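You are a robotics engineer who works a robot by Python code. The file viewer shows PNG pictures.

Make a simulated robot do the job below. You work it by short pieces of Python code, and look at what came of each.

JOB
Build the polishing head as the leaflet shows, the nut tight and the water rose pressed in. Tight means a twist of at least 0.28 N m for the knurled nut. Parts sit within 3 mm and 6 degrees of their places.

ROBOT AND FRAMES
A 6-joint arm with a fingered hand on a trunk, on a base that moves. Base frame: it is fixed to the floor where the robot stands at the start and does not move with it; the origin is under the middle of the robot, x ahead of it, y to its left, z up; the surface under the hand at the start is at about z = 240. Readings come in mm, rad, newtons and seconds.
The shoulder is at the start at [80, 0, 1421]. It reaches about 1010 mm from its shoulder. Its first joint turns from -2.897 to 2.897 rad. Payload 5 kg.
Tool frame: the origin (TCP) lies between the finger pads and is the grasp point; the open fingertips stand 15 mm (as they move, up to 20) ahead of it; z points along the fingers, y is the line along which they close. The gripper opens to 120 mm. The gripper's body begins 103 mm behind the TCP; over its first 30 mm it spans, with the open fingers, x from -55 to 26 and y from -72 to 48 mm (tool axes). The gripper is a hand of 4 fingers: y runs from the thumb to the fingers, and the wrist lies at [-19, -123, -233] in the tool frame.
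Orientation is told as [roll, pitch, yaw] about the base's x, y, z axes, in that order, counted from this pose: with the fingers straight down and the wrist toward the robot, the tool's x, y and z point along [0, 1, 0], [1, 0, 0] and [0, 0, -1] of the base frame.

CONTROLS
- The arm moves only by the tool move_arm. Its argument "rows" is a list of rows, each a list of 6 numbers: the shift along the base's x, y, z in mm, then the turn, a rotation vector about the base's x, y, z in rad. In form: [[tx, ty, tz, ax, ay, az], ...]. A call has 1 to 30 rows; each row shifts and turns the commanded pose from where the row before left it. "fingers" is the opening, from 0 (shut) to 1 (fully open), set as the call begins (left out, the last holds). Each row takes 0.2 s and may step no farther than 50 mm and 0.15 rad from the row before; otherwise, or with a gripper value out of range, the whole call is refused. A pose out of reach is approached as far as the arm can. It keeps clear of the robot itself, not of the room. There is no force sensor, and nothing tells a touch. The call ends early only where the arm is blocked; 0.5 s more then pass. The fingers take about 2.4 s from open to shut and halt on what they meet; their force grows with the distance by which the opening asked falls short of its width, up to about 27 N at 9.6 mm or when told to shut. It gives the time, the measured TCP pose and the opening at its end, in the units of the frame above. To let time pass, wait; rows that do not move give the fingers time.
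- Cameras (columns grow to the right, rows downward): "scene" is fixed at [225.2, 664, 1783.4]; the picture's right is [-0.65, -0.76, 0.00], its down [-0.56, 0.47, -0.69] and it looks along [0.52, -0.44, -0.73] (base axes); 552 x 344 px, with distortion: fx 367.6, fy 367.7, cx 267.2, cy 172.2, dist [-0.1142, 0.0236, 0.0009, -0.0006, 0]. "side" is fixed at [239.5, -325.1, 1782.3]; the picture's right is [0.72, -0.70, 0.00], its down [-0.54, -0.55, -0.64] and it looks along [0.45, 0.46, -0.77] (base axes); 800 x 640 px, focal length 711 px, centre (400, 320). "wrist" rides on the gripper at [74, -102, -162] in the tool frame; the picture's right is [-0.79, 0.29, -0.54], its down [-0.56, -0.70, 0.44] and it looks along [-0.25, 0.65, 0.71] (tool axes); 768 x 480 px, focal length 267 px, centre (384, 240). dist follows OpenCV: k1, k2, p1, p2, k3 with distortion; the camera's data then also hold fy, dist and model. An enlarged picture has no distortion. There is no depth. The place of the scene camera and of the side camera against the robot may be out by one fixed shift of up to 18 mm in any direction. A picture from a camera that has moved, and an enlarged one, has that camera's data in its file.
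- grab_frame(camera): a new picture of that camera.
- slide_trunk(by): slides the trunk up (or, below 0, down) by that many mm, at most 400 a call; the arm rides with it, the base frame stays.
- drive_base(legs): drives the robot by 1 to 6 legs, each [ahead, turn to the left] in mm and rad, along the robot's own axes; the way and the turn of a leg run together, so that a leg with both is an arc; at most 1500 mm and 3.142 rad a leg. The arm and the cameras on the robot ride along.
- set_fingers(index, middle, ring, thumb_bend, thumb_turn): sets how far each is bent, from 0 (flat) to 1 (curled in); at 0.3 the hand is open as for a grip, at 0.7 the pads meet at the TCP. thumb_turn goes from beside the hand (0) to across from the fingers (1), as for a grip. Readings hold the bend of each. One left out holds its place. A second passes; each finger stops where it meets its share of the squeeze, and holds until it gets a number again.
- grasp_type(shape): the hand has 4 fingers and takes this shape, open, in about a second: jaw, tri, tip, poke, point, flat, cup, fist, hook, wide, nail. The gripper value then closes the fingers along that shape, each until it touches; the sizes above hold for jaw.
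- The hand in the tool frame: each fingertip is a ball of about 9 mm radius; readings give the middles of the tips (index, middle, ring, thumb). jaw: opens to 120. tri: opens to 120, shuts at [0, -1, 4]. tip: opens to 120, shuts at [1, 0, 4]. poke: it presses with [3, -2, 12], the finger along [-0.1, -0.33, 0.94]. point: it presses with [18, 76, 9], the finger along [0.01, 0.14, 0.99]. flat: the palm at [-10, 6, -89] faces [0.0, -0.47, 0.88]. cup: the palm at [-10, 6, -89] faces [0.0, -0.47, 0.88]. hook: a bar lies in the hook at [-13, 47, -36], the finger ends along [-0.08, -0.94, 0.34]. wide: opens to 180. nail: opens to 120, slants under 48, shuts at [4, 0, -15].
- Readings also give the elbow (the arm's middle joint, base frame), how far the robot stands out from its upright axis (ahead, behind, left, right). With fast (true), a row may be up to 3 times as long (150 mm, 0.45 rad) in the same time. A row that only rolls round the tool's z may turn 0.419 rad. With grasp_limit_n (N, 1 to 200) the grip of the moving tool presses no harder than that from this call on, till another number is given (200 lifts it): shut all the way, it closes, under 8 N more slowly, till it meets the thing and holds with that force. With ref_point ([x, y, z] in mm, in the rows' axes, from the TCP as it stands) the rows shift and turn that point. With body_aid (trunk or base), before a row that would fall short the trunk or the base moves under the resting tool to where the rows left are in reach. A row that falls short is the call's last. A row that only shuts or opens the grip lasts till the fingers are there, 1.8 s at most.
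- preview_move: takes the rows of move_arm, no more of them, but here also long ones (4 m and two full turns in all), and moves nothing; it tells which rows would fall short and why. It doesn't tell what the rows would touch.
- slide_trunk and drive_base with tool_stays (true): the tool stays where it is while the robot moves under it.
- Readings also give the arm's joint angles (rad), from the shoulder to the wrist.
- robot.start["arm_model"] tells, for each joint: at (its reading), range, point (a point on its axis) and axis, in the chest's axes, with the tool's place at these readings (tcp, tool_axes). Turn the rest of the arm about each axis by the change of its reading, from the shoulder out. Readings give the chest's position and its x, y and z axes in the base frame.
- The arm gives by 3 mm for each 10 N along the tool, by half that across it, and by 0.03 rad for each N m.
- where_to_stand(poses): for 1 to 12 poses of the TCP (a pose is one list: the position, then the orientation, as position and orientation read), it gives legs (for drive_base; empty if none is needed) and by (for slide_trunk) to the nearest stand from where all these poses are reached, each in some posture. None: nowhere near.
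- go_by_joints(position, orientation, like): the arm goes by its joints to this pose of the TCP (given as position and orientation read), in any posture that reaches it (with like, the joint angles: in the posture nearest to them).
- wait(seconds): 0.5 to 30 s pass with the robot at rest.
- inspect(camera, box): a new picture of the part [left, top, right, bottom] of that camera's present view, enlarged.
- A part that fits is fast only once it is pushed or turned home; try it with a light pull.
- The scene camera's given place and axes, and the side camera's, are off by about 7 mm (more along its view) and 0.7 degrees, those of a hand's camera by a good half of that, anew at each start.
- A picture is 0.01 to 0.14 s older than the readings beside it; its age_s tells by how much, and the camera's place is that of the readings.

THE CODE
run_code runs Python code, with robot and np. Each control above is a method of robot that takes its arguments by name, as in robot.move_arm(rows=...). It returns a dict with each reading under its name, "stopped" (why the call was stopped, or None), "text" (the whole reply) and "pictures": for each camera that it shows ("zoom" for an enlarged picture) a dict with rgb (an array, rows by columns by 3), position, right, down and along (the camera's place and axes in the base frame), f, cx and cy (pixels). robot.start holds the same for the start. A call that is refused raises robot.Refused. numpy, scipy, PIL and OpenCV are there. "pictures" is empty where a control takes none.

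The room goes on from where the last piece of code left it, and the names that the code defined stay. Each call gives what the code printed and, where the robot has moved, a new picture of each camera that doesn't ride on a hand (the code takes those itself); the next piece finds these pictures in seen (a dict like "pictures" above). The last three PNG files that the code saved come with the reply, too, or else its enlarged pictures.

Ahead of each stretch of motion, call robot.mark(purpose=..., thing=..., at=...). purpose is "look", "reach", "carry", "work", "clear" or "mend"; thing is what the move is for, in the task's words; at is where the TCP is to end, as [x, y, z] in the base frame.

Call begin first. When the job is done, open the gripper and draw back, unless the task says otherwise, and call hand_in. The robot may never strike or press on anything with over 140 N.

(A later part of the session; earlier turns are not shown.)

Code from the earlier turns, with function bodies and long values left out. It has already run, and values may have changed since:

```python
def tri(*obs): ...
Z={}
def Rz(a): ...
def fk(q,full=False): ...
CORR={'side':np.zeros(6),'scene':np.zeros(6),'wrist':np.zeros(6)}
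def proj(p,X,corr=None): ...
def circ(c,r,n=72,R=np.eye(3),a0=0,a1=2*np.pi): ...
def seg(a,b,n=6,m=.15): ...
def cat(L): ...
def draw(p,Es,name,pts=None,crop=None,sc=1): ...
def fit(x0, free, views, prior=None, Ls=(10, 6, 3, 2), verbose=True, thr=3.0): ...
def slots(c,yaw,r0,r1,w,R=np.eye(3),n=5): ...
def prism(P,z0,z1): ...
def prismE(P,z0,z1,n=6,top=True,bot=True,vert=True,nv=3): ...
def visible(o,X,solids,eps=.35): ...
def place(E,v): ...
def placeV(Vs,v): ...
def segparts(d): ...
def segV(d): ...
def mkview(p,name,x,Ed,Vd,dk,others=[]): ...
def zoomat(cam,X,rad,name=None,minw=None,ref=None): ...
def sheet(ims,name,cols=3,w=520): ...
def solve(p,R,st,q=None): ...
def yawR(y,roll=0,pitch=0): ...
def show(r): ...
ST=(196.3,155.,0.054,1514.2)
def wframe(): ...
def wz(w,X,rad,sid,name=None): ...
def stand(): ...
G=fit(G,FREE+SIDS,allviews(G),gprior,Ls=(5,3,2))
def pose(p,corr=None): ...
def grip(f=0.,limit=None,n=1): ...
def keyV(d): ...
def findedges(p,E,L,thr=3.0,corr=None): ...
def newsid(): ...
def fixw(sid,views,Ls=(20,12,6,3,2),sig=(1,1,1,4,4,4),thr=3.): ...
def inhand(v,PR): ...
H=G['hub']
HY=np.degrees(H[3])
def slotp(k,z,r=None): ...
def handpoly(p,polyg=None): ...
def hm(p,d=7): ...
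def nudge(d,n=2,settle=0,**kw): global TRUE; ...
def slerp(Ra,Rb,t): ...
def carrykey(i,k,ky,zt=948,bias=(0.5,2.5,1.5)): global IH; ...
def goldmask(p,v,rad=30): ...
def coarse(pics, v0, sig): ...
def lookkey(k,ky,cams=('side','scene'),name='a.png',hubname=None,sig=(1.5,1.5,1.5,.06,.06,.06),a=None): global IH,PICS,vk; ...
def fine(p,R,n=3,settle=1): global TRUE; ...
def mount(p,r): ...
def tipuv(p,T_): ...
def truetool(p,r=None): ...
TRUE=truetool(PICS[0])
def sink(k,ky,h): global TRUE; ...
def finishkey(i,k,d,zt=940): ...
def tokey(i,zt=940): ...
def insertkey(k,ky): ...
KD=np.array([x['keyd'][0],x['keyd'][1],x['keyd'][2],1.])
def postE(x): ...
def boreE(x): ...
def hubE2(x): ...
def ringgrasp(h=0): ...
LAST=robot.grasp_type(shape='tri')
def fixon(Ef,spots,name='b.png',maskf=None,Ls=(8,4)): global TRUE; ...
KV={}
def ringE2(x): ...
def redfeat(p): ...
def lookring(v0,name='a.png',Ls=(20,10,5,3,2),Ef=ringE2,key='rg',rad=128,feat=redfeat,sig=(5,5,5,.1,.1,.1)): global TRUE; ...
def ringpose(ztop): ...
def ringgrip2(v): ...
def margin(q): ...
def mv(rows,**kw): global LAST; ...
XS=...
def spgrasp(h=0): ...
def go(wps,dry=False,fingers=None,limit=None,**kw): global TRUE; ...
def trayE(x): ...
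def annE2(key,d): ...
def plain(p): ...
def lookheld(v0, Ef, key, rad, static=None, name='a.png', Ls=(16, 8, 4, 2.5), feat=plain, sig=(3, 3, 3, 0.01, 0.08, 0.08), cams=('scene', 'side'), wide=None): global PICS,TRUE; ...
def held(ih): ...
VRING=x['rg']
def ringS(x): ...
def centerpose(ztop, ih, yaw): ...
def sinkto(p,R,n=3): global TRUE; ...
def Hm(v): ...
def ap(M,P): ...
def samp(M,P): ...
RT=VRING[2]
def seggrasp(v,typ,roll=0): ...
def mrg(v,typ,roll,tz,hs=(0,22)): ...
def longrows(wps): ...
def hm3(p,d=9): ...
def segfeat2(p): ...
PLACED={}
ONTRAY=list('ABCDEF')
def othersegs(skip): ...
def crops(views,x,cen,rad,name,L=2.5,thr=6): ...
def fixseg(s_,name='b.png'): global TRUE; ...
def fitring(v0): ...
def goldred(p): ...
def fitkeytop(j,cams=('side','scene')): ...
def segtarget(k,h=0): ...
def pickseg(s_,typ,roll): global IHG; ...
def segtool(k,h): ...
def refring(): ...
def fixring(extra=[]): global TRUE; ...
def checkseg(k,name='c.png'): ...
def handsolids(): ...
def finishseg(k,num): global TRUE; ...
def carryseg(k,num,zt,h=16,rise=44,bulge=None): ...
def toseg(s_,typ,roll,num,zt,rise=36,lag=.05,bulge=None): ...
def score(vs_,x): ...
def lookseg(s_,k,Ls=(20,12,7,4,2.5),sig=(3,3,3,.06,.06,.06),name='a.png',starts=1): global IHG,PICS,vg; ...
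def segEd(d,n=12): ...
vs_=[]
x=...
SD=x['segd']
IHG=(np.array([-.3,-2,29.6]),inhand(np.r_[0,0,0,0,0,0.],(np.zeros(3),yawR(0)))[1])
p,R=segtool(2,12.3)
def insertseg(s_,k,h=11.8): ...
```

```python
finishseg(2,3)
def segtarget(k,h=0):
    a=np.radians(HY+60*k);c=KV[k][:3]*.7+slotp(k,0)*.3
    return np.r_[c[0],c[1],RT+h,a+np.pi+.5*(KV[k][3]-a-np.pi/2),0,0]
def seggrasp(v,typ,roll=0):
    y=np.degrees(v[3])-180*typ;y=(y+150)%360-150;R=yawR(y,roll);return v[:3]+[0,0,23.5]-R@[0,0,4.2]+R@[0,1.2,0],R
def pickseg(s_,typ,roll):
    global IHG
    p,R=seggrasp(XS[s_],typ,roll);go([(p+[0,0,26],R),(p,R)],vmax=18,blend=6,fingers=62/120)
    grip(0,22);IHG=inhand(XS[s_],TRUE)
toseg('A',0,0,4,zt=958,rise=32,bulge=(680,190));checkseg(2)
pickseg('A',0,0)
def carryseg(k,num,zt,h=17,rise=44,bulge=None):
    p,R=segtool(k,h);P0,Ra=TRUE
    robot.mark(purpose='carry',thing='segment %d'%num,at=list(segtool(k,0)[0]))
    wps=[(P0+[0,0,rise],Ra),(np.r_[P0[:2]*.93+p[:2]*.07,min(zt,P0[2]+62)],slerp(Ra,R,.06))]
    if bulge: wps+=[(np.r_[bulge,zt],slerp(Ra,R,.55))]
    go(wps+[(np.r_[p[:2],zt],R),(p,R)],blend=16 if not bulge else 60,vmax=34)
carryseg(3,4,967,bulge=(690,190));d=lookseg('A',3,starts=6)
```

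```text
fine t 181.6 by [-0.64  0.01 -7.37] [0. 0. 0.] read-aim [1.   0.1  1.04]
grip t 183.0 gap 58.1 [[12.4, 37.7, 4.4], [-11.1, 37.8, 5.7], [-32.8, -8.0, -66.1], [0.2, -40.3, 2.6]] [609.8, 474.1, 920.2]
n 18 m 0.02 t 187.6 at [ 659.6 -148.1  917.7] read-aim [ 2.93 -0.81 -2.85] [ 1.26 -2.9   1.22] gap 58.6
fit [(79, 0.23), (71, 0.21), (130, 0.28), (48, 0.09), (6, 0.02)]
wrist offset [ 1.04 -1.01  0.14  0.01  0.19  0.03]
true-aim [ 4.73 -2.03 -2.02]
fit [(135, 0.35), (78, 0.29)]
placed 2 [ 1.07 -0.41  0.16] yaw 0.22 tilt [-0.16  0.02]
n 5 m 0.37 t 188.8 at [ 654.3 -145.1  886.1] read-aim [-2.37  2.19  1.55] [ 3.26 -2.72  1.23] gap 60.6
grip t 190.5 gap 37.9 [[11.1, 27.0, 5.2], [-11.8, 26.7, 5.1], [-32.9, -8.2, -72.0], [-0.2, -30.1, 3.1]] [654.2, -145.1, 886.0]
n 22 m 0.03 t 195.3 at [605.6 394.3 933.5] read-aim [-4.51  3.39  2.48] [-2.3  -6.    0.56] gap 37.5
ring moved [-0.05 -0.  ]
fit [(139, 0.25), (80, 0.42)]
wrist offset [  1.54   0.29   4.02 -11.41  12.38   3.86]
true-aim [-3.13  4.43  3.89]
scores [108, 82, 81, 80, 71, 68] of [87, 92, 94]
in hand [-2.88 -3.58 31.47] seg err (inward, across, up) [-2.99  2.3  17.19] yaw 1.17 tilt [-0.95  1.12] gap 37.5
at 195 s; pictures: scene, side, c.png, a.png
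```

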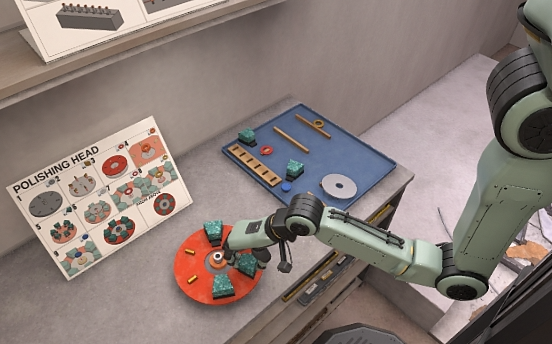

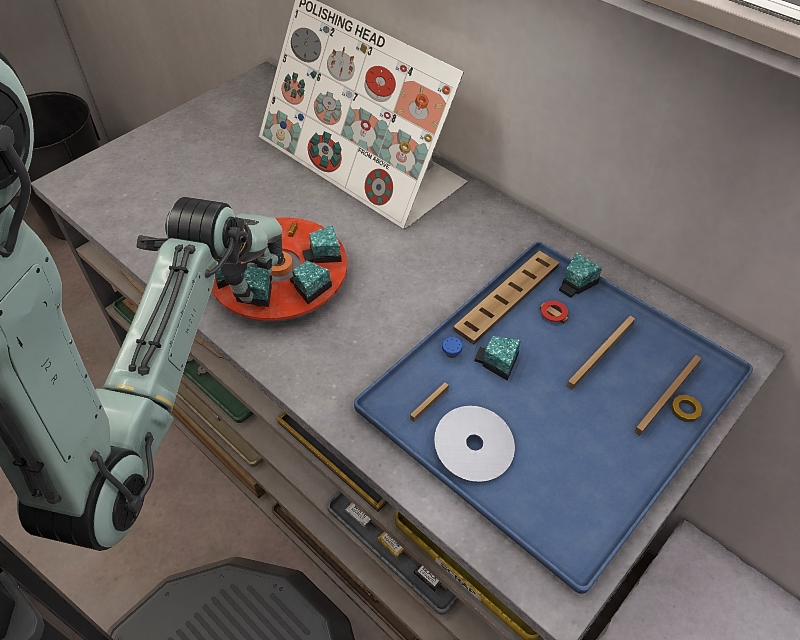

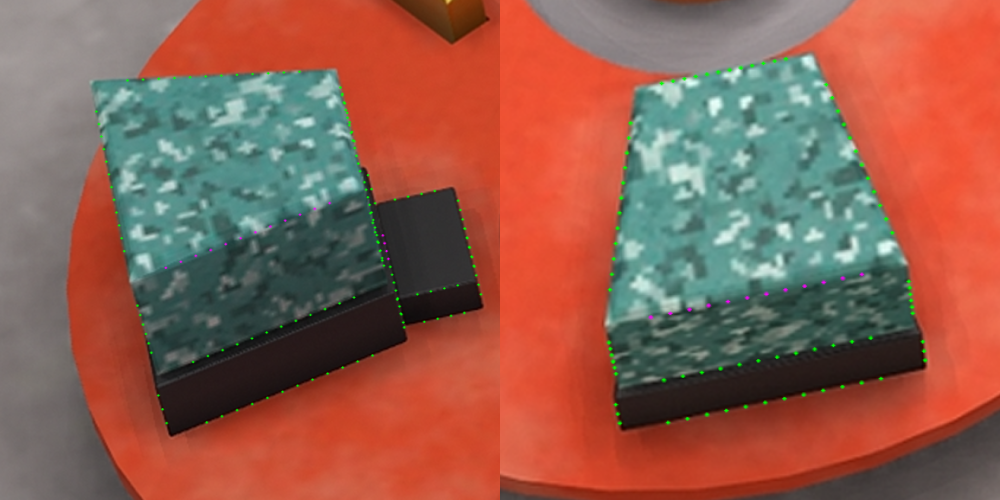

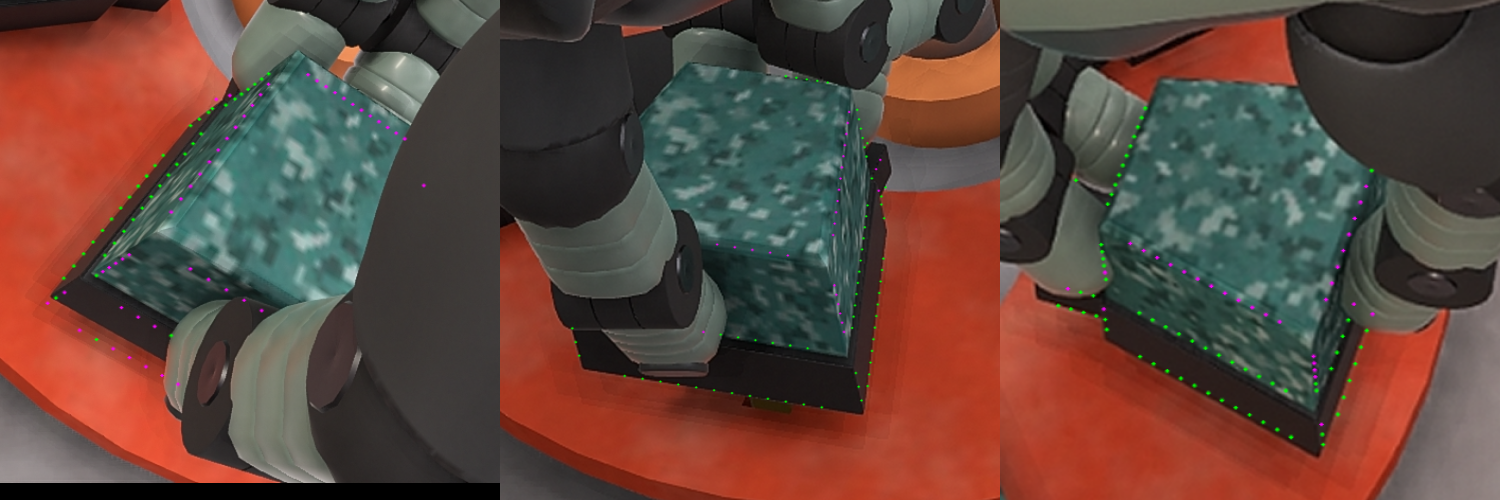

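```python
def ringsil(o):
    c=VRING[:3];L=[]
    for r_,sg,n in ((G['ringd'][0],1,180),(G['ringd'][4],-1,50)):
        P,T_=circ(c,r_,n);fr=(((P-c)*(o-P))[:,:2].sum(1)*sg)>0;P[fr,2]-=6.2;L.append((P,T_))
    return cat(L+[slots(c,VRING[3],*G['ringd'][1:4],n=6),boreE(G)])
def fixring(extra=[],dbg=None):
    global TRUE
    refring();w=wframe();sid=newsid();CORR[sid]=np.array([-1.,0,-.5,0,0,0]);hs_=handsolids()+extra;sol=othersegs(None)+hs_;vs_=[]
    keys=[V for j in range(6) if j not in PLACED for V in placeV(keyV(KD),KV[j])]
    for X,r_ in [(np.r_[H[:2],886],128),(TRUE[0]+TRUE[1][:,0]*45-[0,0,25],70)]:
        p=wz(w,X,r_,sid);p['mask']=handpoly(p);o=pose(p)[1];E=ringsil(o);ok=visible(o,E[0],sol+keys);vs_.append((p,lambda y,E=E,ok=ok:(E[0][ok],E[1][ok])))
        if PLACED:
            E=cat([place(segEd(SD),v) for v in PLACED.values()]);ok=visible(o,E[0],sol)
            if ok.any(): vs_.append((segfeat2(p),lambda y,E=E,ok=ok:(E[0][ok],E[1][ok])))
    fixw(sid,vs_,Ls=(8,5,3,2),thr=5);old=TRUE;TRUE=truetool(p);print('true-aim',TRUE[0]-old[0])
    if dbg: sheet([draw(q,[f(G)],None) for q,f in vs_[:4]],dbg,cols=2,w=700)
    return w,sid,vs_
IHG=(np.array([-1.5,-3,28.5]),IHG[1]);d=lookseg('A',3,starts=6,Ls=(14,9,6,4,2.5))
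```

```text
ring moved [0.02 0.01]
fit [(137, 0.16), (106, 0.16), (94, 0.23), (106, 0.16)]
wrist offset [-1.88 -1.36  0.86 -1.75  2.37  0.15]
true-aim [-1.81 -0.52 -1.99]
scores [144, 144, 144, 144, 144, 144] of [81, 91, 86]
in hand [-3.34 -1.55 29.94] seg err (inward, across, up) [-2.34  2.5  16.66] yaw 0.60 tilt [-0.67  0.25] gap 37.5
at 195 s; pictures: a.png
```

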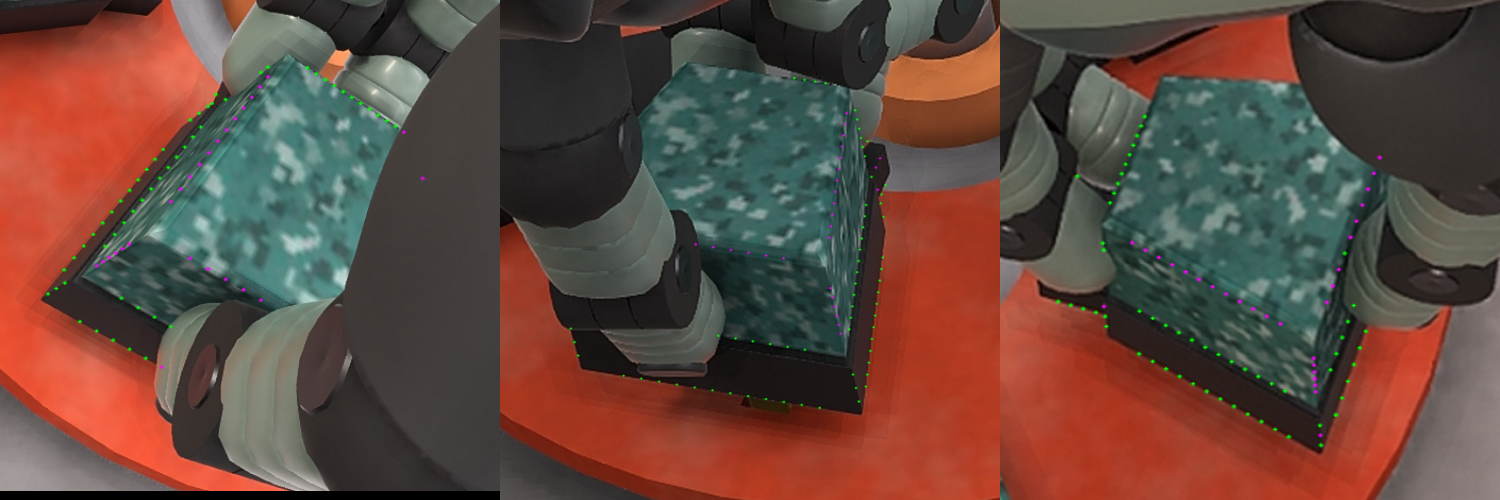

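```python
d=insertseg('A',3)
```

```text
fine t 196.0 by [ 3.23 -1.16 -4.83] [ 11.66  -4.4  -10.53] read-aim [-0.3  -0.45 -0.19]
ring moved [-0.02 -0.02]
fit [(139, 0.15), (106, 0.2), (88, 0.26), (100, 0.18)]
wrist offset [-0.84 -0.26 -0.02 -0.73  1.1  -1.05]
true-aim [-0.97 -0.23 -0.32]
scores [141, 140, 140] of [81, 89, 86]
in hand [-3.34 -1.56 29.99] seg err (inward, across, up) [-1.05  0.48 11.42] yaw 0.04 tilt [0.13 0.51] gap 37.5
sink t 197.2 [ 0.88  0.23 -5.93] read-aim [ 2.99 -0.36 -0.43] [[11.1, 27.0, 5.2], [-11.8, 26.7, 5.1], [-33.1, -5.8, -78.1], [0.0, -29.8, 2.6]] 36.7
ring moved [0.02 0.02]
fit [(136, 0.18), (106, 0.16), (79, 0.24), (94, 0.14)]
wrist offset [-1.43 -0.59  0.83  0.49  3.43  0.66]
true-aim [ 1.58 -0.92 -0.04]
scores [142, 142, 142] of [81, 88, 85]
in hand [-2.94 -1.68 30.13] seg err (inward, across, up) [ 0.53 -1.23  5.33] yaw -0.24 tilt [0.43 0.19] gap 36.7
at 197 s; pictures: scene, side, b.png, a.png
```

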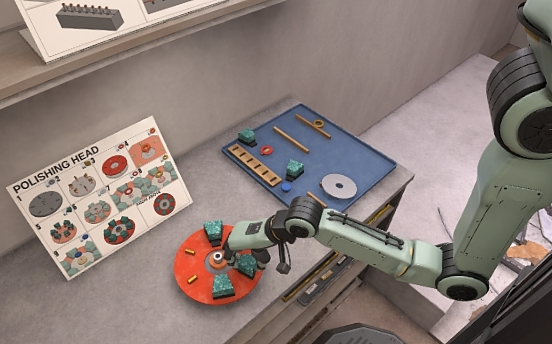

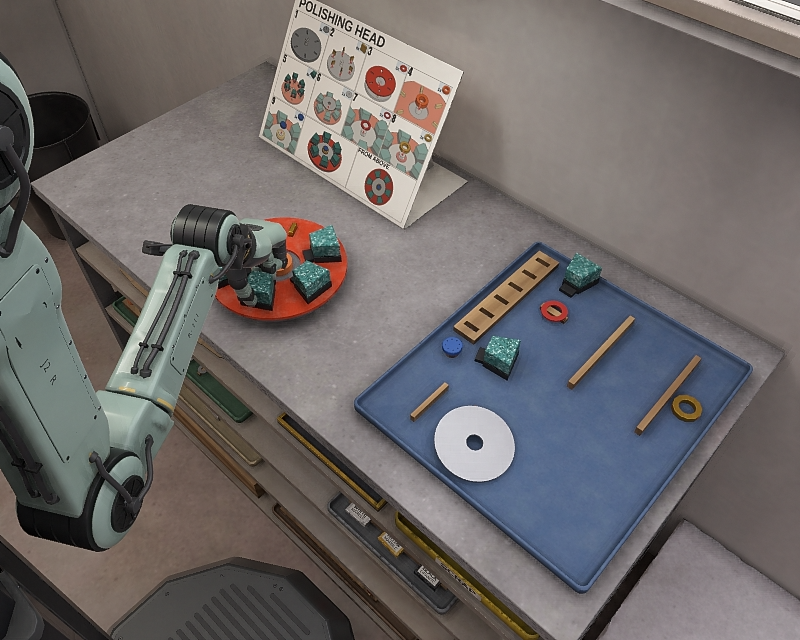

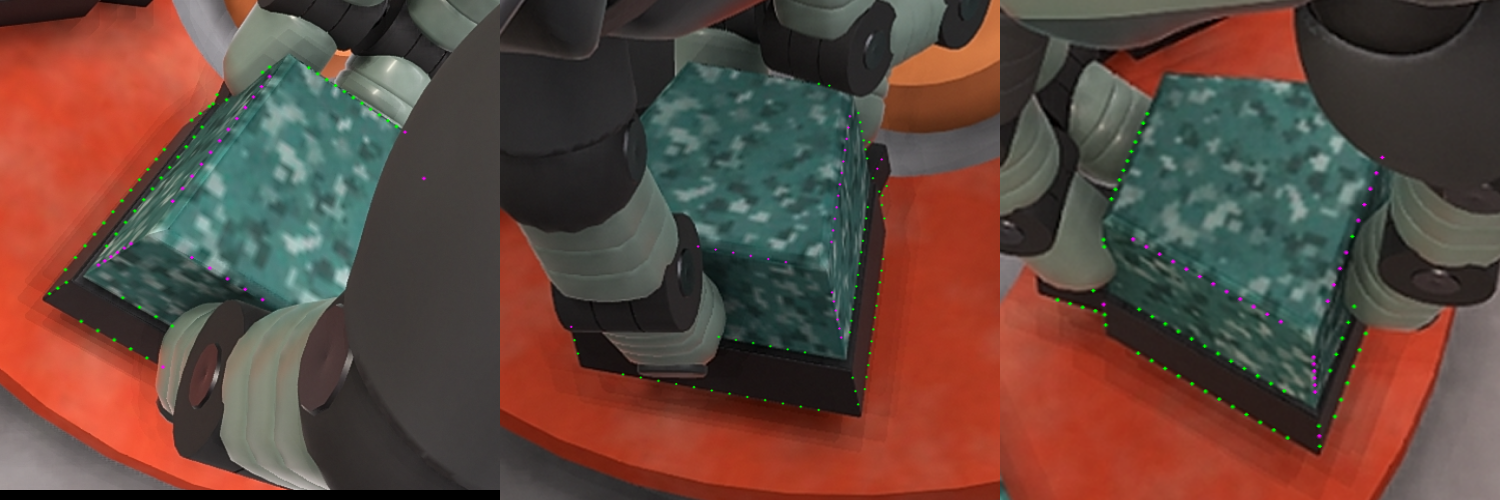

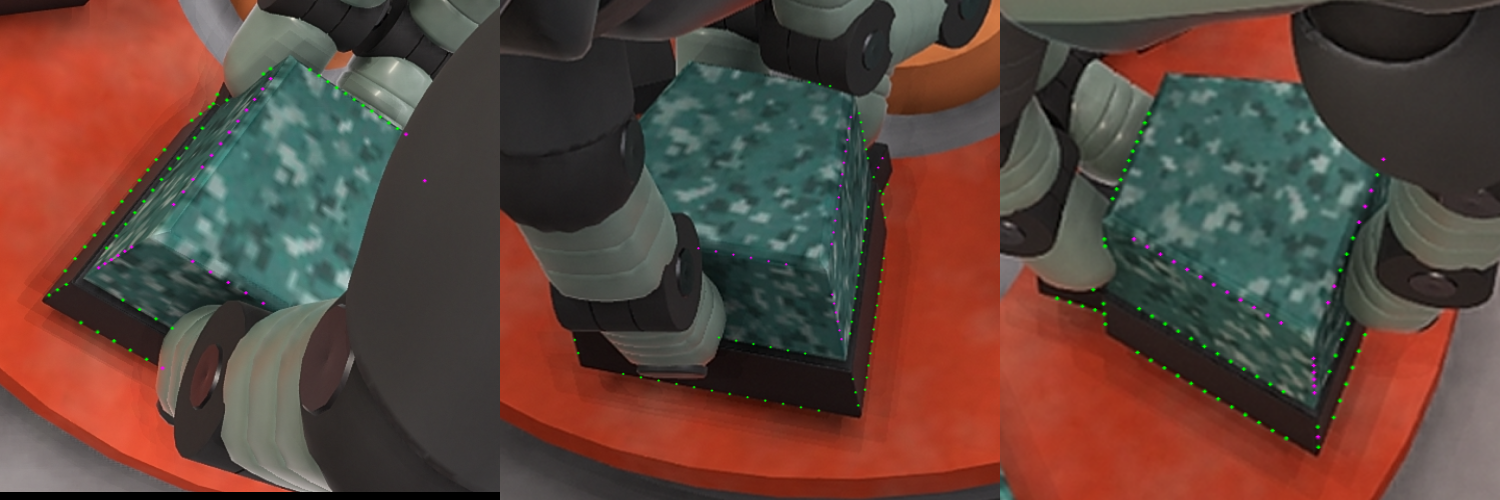

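```python
finishseg(3,4);toseg('E',1,0,5,zt=960,rise=38);checkseg(3)
pickseg('E',1,0);carryseg(0,5,967,bulge=(800,280));d=lookseg('E',0,starts=6,Ls=(16,10,6,4,2.5))
```

```text
fine t 197.9 by [-0.61  0.49 -5.66] [0. 0. 0.] read-aim [ 2.43 -0.02  1.66]
grip t 199.5 gap 58.0 [[11.0, 38.3, 4.6], [-10.8, 37.6, 4.9], [-32.7, -7.6, -66.0], [0.3, -40.0, 2.9]] [610.0, 393.7, 915.6]
n 16 m 0.03 t 203.2 at [812.7  39.3 920.8] read-aim [-1.51 -0.18  0.11] [-6.5  -2.59  2.26] gap 58.0
fit [(87, 0.28), (75, 0.27), (95, 0.26), (72, 0.08)]
wrist offset [-0.8   0.51  0.08 -0.87  2.79 -1.6 ]
true-aim [-1.18 -0.27  0.39]
fit [(19, 0.23), (110, 0.21)]
placed 3 [ 0.85 -0.56  0.38] yaw -0.29 tilt [0.01 0.  ]
n 5 m 0.50 t 204.5 at [815.9  39.7 883.7] read-aim [ 1.69  0.22 -0.99] [-7.8  -2.04  3.26] gap 60.7
grip t 206.2 gap 36.5 [[10.8, 26.4, 4.6], [-12.9, 25.8, 4.9], [-33.6, -8.3, -71.0], [-0.8, -30.4, 2.2]] [815.9, 39.7, 883.7]
n 18 m 0.38 t 210.5 at [754.  481.9 929.3] read-aim [ 1.38 -1.62 -1.72] [ 1.16 -0.8   4.11] gap 35.4
ring moved [ 0.01 -0.  ]
fit [(127, 0.15), (168, 0.4), (50, 0.21), (0, None)]
wrist offset [-1.64 -0.54 -0.81  1.9  -3.17  0.59]
true-aim [ 0.93 -1.09 -1.85]
scores [178, 178, 178, 178, 178, 178] of [97, 101, 101]
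in hand [-0.11 -2.71 27.3 ] seg err (inward, across, up) [ 1.26  1.54 15.55] yaw 0.57 tilt [-0.22  0.42] gap 35.4
at 210 s; pictures: scene, side, c.png, a.png
```

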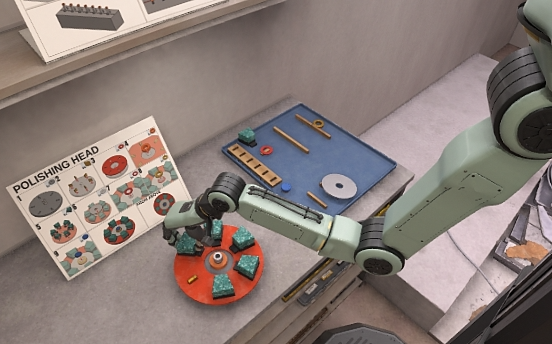

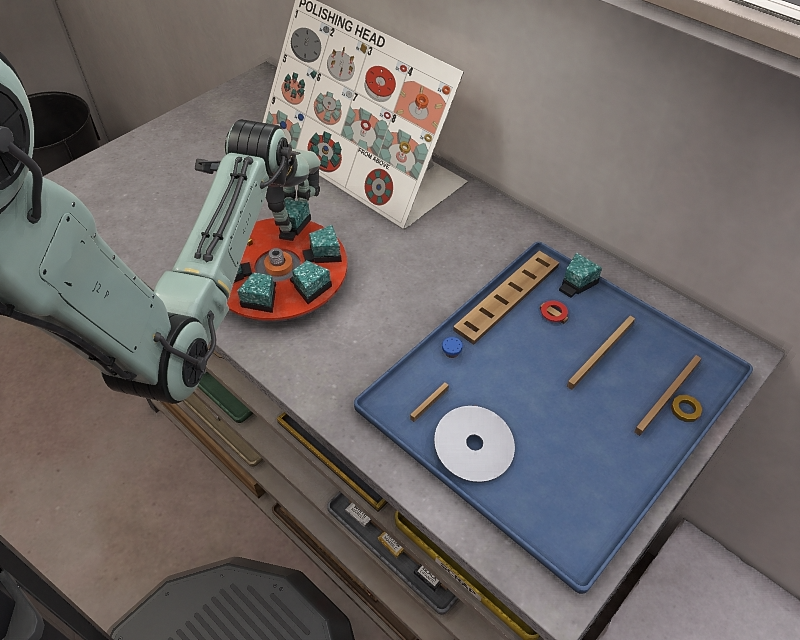

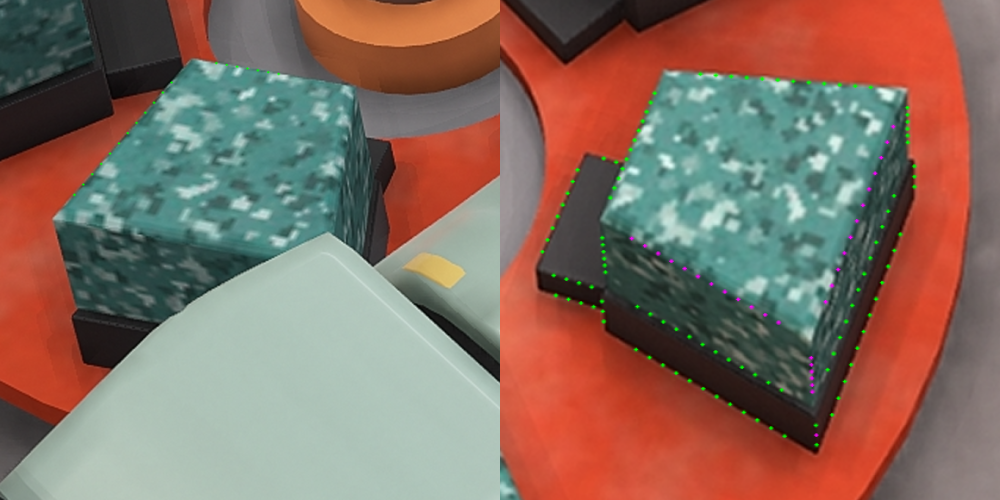

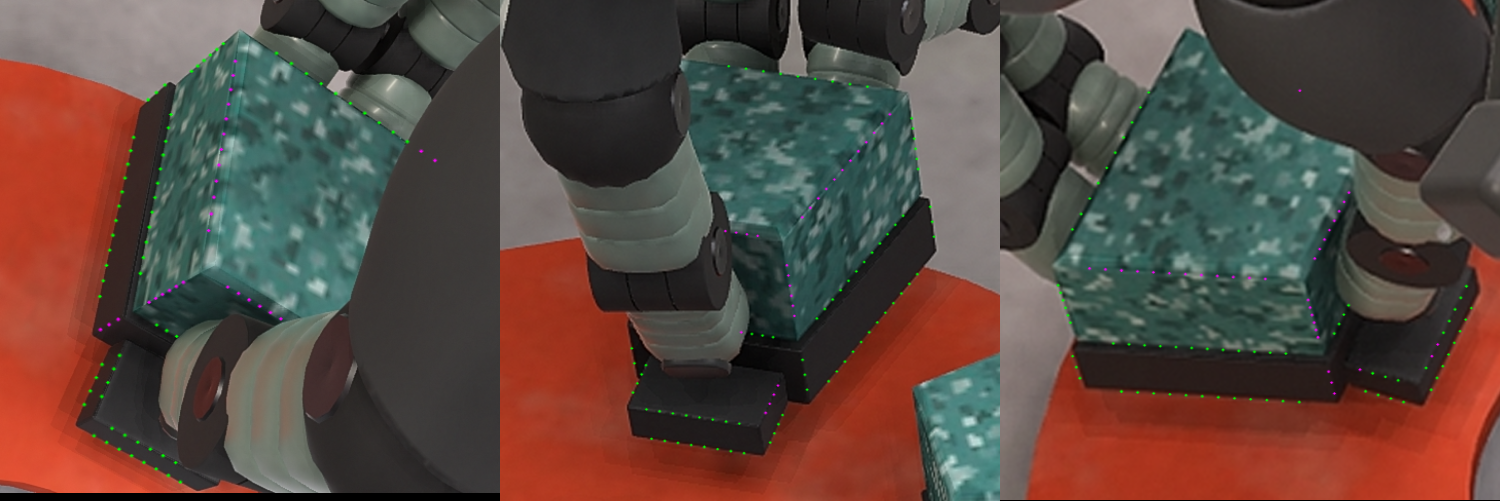

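```python
d=insertseg('E',0)
print('nut',tri((Z['s_nut'],(411,307)),(Z['c_nut'],(270,171))))
for nm,p,y in [('F',seggrasp(XS['F'],1)[0],2),('F+',seggrasp(XS['F'],1)[0]+[0,0,50],2),('k1',segtool(1,0)[0],93),('k1+',segtool(1,50)[0],93),('disc',[671,-33,875],3),('discP',[680,436,905],3),('discP+',[680,436,955],3),('discP',[680,436,905],63),('washer',[956,43,872],3),('nut',[945,-213,872],3),('nut',[945,-213,872],-15),('rose',[775,108,880],3)]:
    print(nm,[round(float(solve(np.array(p,float),yawR(y),(*ST[:3],tz))[1]),2) for tz in (1400,1420,1440,1460,1480,1514)])
```

```text
fine t 211.2 by [ 0.03  1.85 -3.73] [ 3.8  -7.34 -9.96] read-aim [-0.38  1.33  1.95]
ring moved [-0.01 -0.01]
fit [(126, 0.18), (141, 0.36), (50, 0.15), (0, None)]
wrist offset [-1.71 -0.92 -0.27 -1.3  -0.7   0.96]
true-aim [-0.95  0.88  0.37]
scores [177, 177, 177] of [97, 101, 101]
in hand [-0.09 -2.72 27.27] seg err (inward, across, up) [ 0.36 -1.35 12.19] yaw 0.14 tilt [0.21 0.21] gap 35.4
fine t 211.8 by [ 0.93 -0.84 -0.69] [-3.62 -3.7  -2.43] read-aim [ 1.54 -0.31  1.08]
ring moved [0.01 0.01]
fit [(125, 0.16), (150, 0.48), (49, 0.19), (0, None)]
wrist offset [-1.81  0.54 -1.93  0.26 -1.47  0.72]
true-aim [ 0.51 -0.12 -0.53]
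scores [179, 179, 179] of [97, 101, 100]
in hand [-0.09 -2.73 27.26] seg err (inward, across, up) [-0.42  0.45 10.98] yaw 0.10 tilt [-0.13 -0.22] gap 35.4
sink t 213.0 [-0.49  0.08 -5.48] read-aim [0.82 0.32 1.49] [[10.8, 26.4, 4.6], [-10.7, 25.8, 5.1], [-33.5, -5.4, -77.6], [0.5, -31.4, 3.3]] 35.4
ring moved [-0.02 -0.01]
fit [(125, 0.16), (138, 0.37), (49, 0.19), (0, None)]
wrist offset [-1.39 -0.2  -0.21  1.17 -1.03  1.15]
true-aim [-0.26  0.4  -0.17]
scores [181, 181, 181] of [97, 101, 100]
in hand [-0.13 -2.7  27.4 ] seg err (inward, across, up) [-0.03 -0.5   5.19] yaw -0.28 tilt [0.   0.05] gap 35.4
nut (array([ 949.79, -214.66,  866.65]), [0.5, 0.5])
F [0.53, 0.45, 0.35, 0.21, -1.0, -1.0]
F+ [0.67, 0.62, 0.56, 0.49, 0.4, 0.18]
k1 [0.32, 0.36, 0.41, 0.45, 0.5, 0.54]
k1+ [0.21, 0.25, 0.29, 0.34, 0.38, 0.46]
disc [0.23, 0.22, 0.21, 0.2, 0.19, 0.18]
discP [0.27, 0.31, 0.29, 0.28, 0.27, 0.26]
discP+ [0.18, 0.22, 0.25, 0.29, 0.3, 0.28]
discP [0.33, 0.36, 0.34, 0.33, 0.32, 0.31]
washer [0.78, 0.78, 0.77, 0.78, 0.76, 0.62]
nut [0.29, 0.14, -1.0, -1.0, -1.0, -1.0]
nut [0.53, 0.45, 0.35, 0.21, -1.0, -1.0]
rose [0.32, 0.31, 0.29, 0.28, 0.28, 0.27]
at 213 s; pictures: scene, side, b.png, a.png
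```

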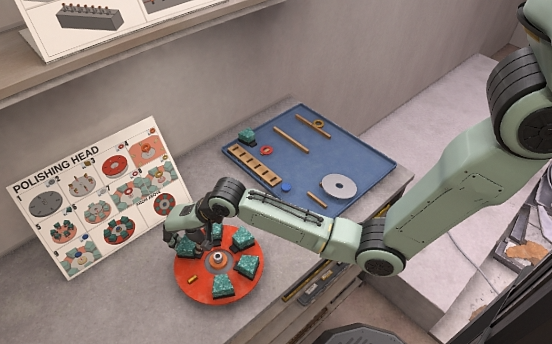

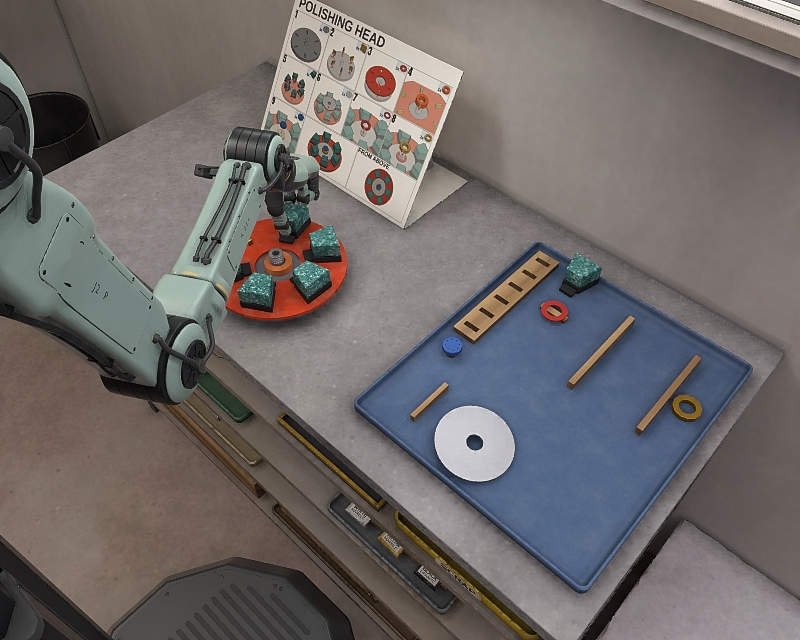

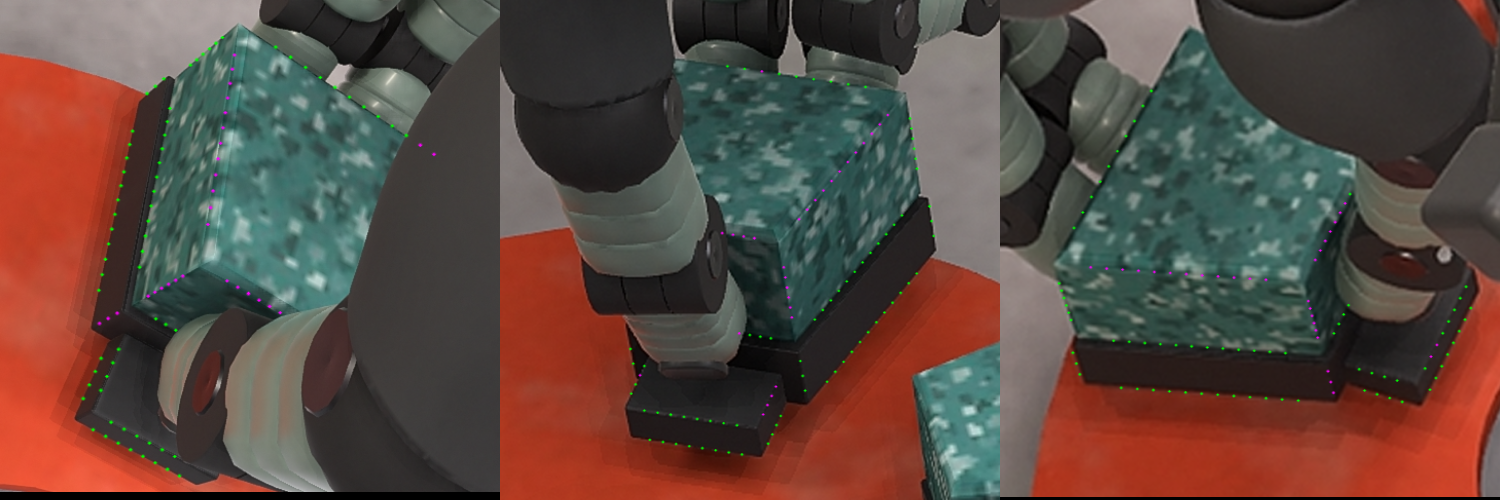

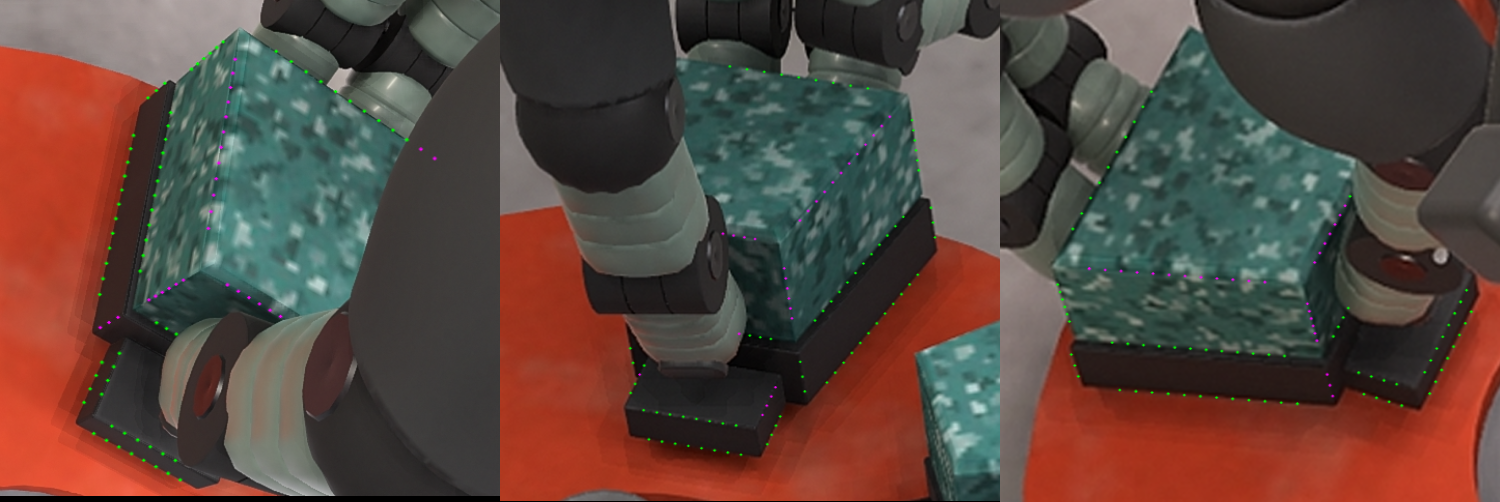

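```python
finishseg(0,5)
p,R=seggrasp(XS['F'],1);P0,Ra=TRUE
robot.mark(purpose='reach',thing='segment 6',at=list(p))
mid=np.array([955,135,1020.])
q,m=solve(mid,R,stand());pts_=fk(q,True)[2]@Rz(ST[2]).T+[ST[0],ST[1],stand()[3]];print(pts_[3:],m)
go([(P0+[0,0,40],Ra),(P0+[18,-35,68],slerp(Ra,R,.1)),(mid,R)],blend=16)
c0=LAST['position'][2];LAST=robot.slide_trunk(by=-85);show(LAST)
TRUE=(TRUE[0]+[0,0,LAST['position'][2]-c0],TRUE[1])
go([(p+[0,0,36],R)]);fixseg('F');checkseg(0)
```

```text
fine t 213.7 by [ 0.11 -0.21 -5.48] [0. 0. 0.] read-aim [ 0.46 -0.77  0.95]
grip t 215.1 gap 57.5 [[10.9, 37.5, 4.9], [-11.4, 38.1, 4.1], [-33.3, -7.7, -65.9], [0.2, -39.8, 4.4]] [753.9, 483.7, 914.3]
[[ 616.54  129.92 1174.  ]
 [ 832.87  111.05 1252.98]
 [ 874.94  112.6  1197.09]] 0.7286907238815734
n 13 m 0.44 t 218.1 at [ 954.4  135.2 1020.3] read-aim [-0.6  0.2  0.3] [ 4.96  1.18 -1.53] gap 57.9
{'stopped': None, 'time': 219.7, 'position': [955.9, 135.1, 937.9], 'orientation': [0.004, -0.001, 0.035], 'finger_gap': 57.9, 'joint angles': [0.14, 0.496, 0.0, 1.426, 0.079, -1.281, -0.117], 'elbow': [501.6, 137.2, 1089.6], 'robot x, y, heading': [197.0, 156.7, 0.056], 'chest position': [194.9, 153.5, 1428.5]}
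n 5 m 0.55 t 221.1 at [1048.6   60.5  919. ] read-aim [ 2.52  1.11 -1.6 ] [-2.07  1.92  1.47] gap 57.9
fit [(88, 0.25), (71, 0.37), (41, 0.05)]
wrist offset [ 0.25  1.19 -0.56 -1.38  1.11  1.35]
true-aim [ 2.86  2.16 -2.01]
fit [(106, 0.12)]
placed 0 [-0.35 -0.01 -1.  ] yaw -0.45 tilt [-0.3  0.3]
at 221 s; pictures: scene, side, b.png, c.png
```

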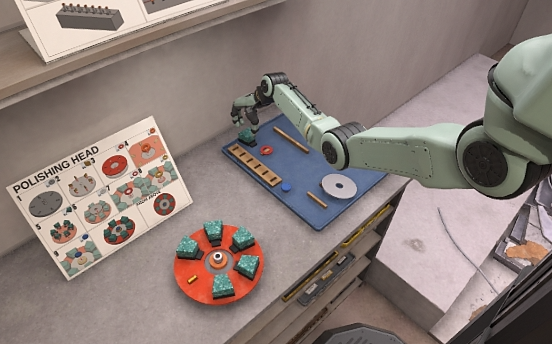

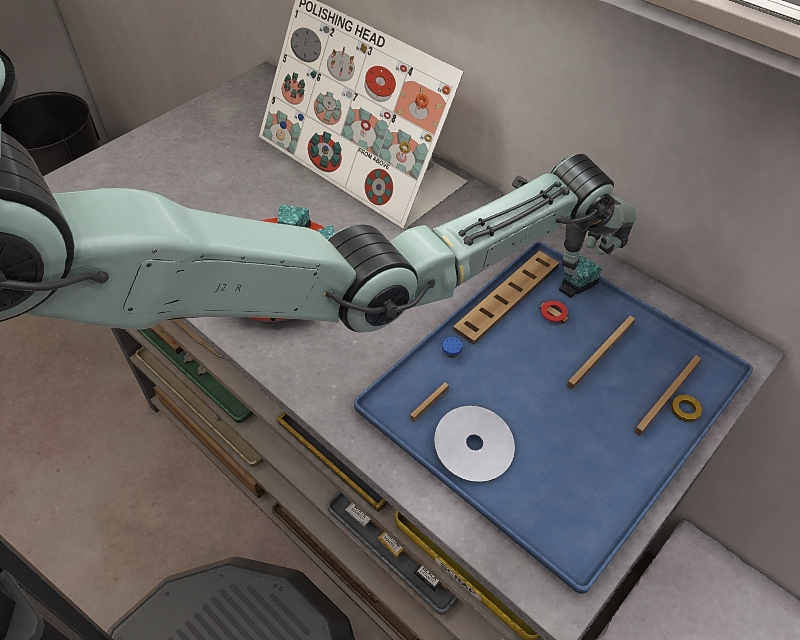

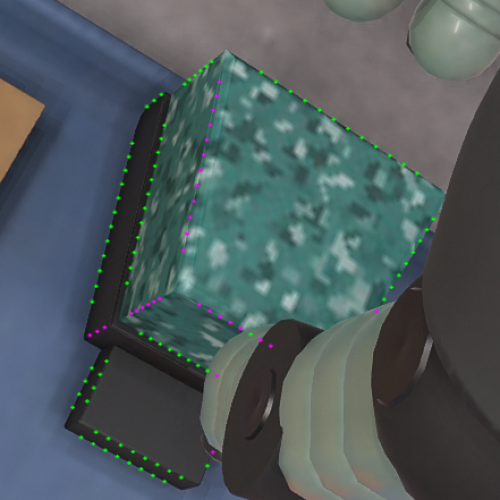

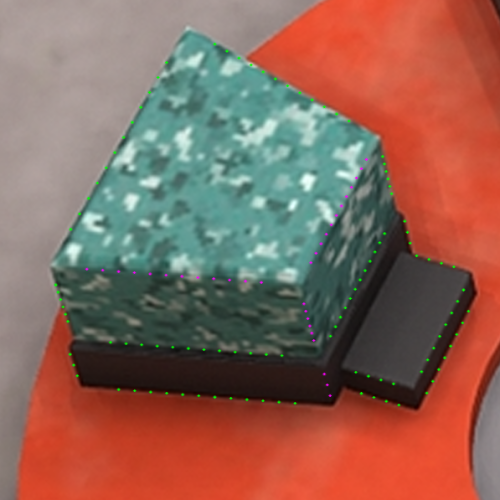

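```python
rim,e=tri((Z['s_keys'],(465,38)),(Z['c_k'],(57,73)));print(rim,e)
p,R=seggrasp(XS['F'],1);p[2]=max(p[2],rim[2]+14.2+2.5);print(p)
go([(p+[0,0,24],R),(p,R)],vmax=18,blend=6,fingers=60/120)
grip(0,22);IHG=inhand(XS['F'],TRUE)
PLACED[0]=segtarget(0)
carryseg(1,6,969+p[2]-884.6,bulge=(810,330));d=lookseg('F',1,starts=6,Ls=(16,10,6,4,2.5))
```

```text
[1062.24  164.36  868.03] [1.0, 1.0]
[1046.08   59.39  884.73]
n 5 m 0.41 t 222.3 at [1044.1   58.   886.3] read-aim [-1.98 -1.39  1.57] [-2.   -0.07  1.47] gap 59.2
grip t 224.0 gap 37.8 [[12.3, 28.1, 4.7], [-10.3, 28.1, 4.2], [-33.4, -8.5, -73.4], [-0.6, -29.3, 2.9]] [1044.4, 58.8, 885.2]
n 23 m 0.26 t 229.1 at [671.9 520.  931.1] read-aim [-3.83 -2.6  -0.05] [1.34 0.   0.78] gap 37.0
ring moved [-0.    0.03]
fit [(115, 0.19), (268, 0.43), (36, 0.2), (119, 0.31)]
wrist offset [-2.06 -0.76 -1.68  1.51 -1.12 -3.49]
true-aim [-5.36 -1.61 -0.12]
scores [118, 118, 118, 118, 118, 118] of [98, 97]
in hand [ 0.5  -1.83 30.67] seg err (inward, across, up) [ 1.84 -5.93 14.03] yaw 2.03 tilt [-1.15  0.59] gap 37.0
at 229 s; pictures: scene, side, a.png
```

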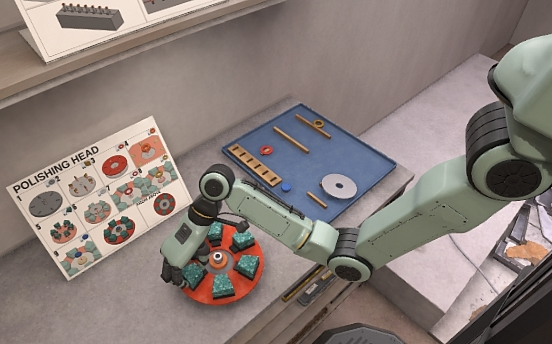

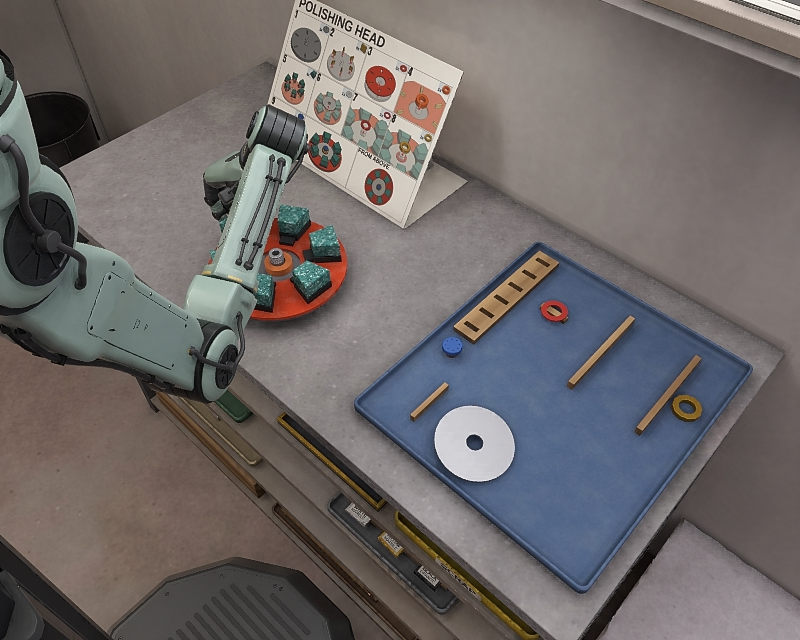

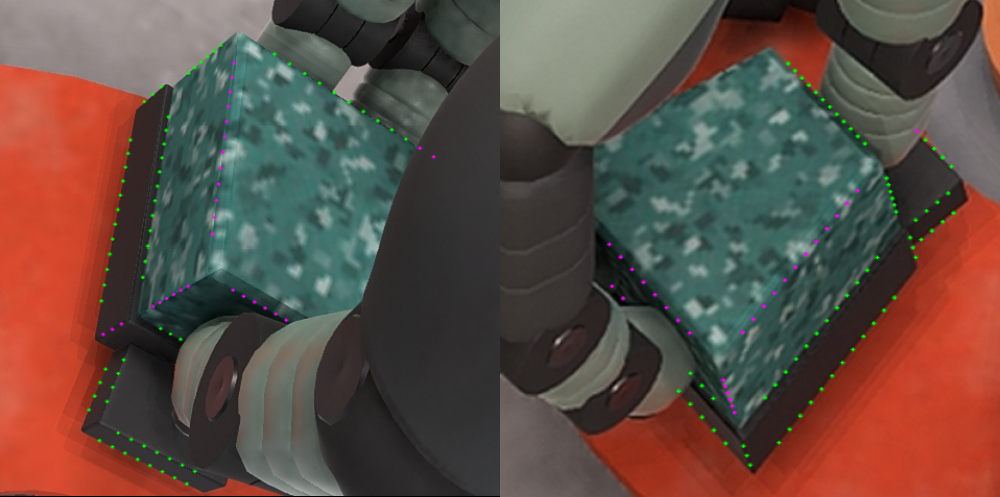

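```python
d=insertseg('F',1,h=12.2)
```

```text
fine t 229.9 by [ 5.54  1.57 -1.8 ] [ 19.9  -10.64 -35.38] read-aim [ 2.09 -1.07  0.67]
ring moved [-0.01 -0.02]
fit [(113, 0.16), (265, 0.4), (36, 0.21), (113, 0.35)]
wrist offset [-1.93 -0.21 -0.59  2.18  0.09 -1.73]
true-aim [0.42 0.15 0.8 ]
scores [115, 115, 115] of [98, 97]
in hand [ 0.53 -1.84 30.64] seg err (inward, across, up) [-0.24  0.29 13.03] yaw 0.12 tilt [0.2  0.24] gap 37.0
sink t 231.1 [-0.4  -0.15 -7.53] read-aim [ 1.87  0.03 -0.8 ] [[10.4, 27.1, 5.0], [-10.7, 28.2, 5.4], [-33.5, -5.4, -78.2], [0.3, -29.4, 2.3]] 37.0
ring moved [0.01 0.02]
fit [(112, 0.16), (242, 0.4), (38, 0.18), (114, 0.33)]
wrist offset [-1.72 -1.42 -0.84 -0.26 -2.47 -1.86]
true-aim [ 0.34  0.81 -0.95]
scores [116, 116, 116] of [98, 96]
in hand [ 0.6  -1.83 30.69] seg err (inward, across, up) [-0.7   0.41  4.51] yaw -0.30 tilt [-0.18  0.09] gap 37.0
at 231 s; pictures: scene, side, b.png, a.png
```

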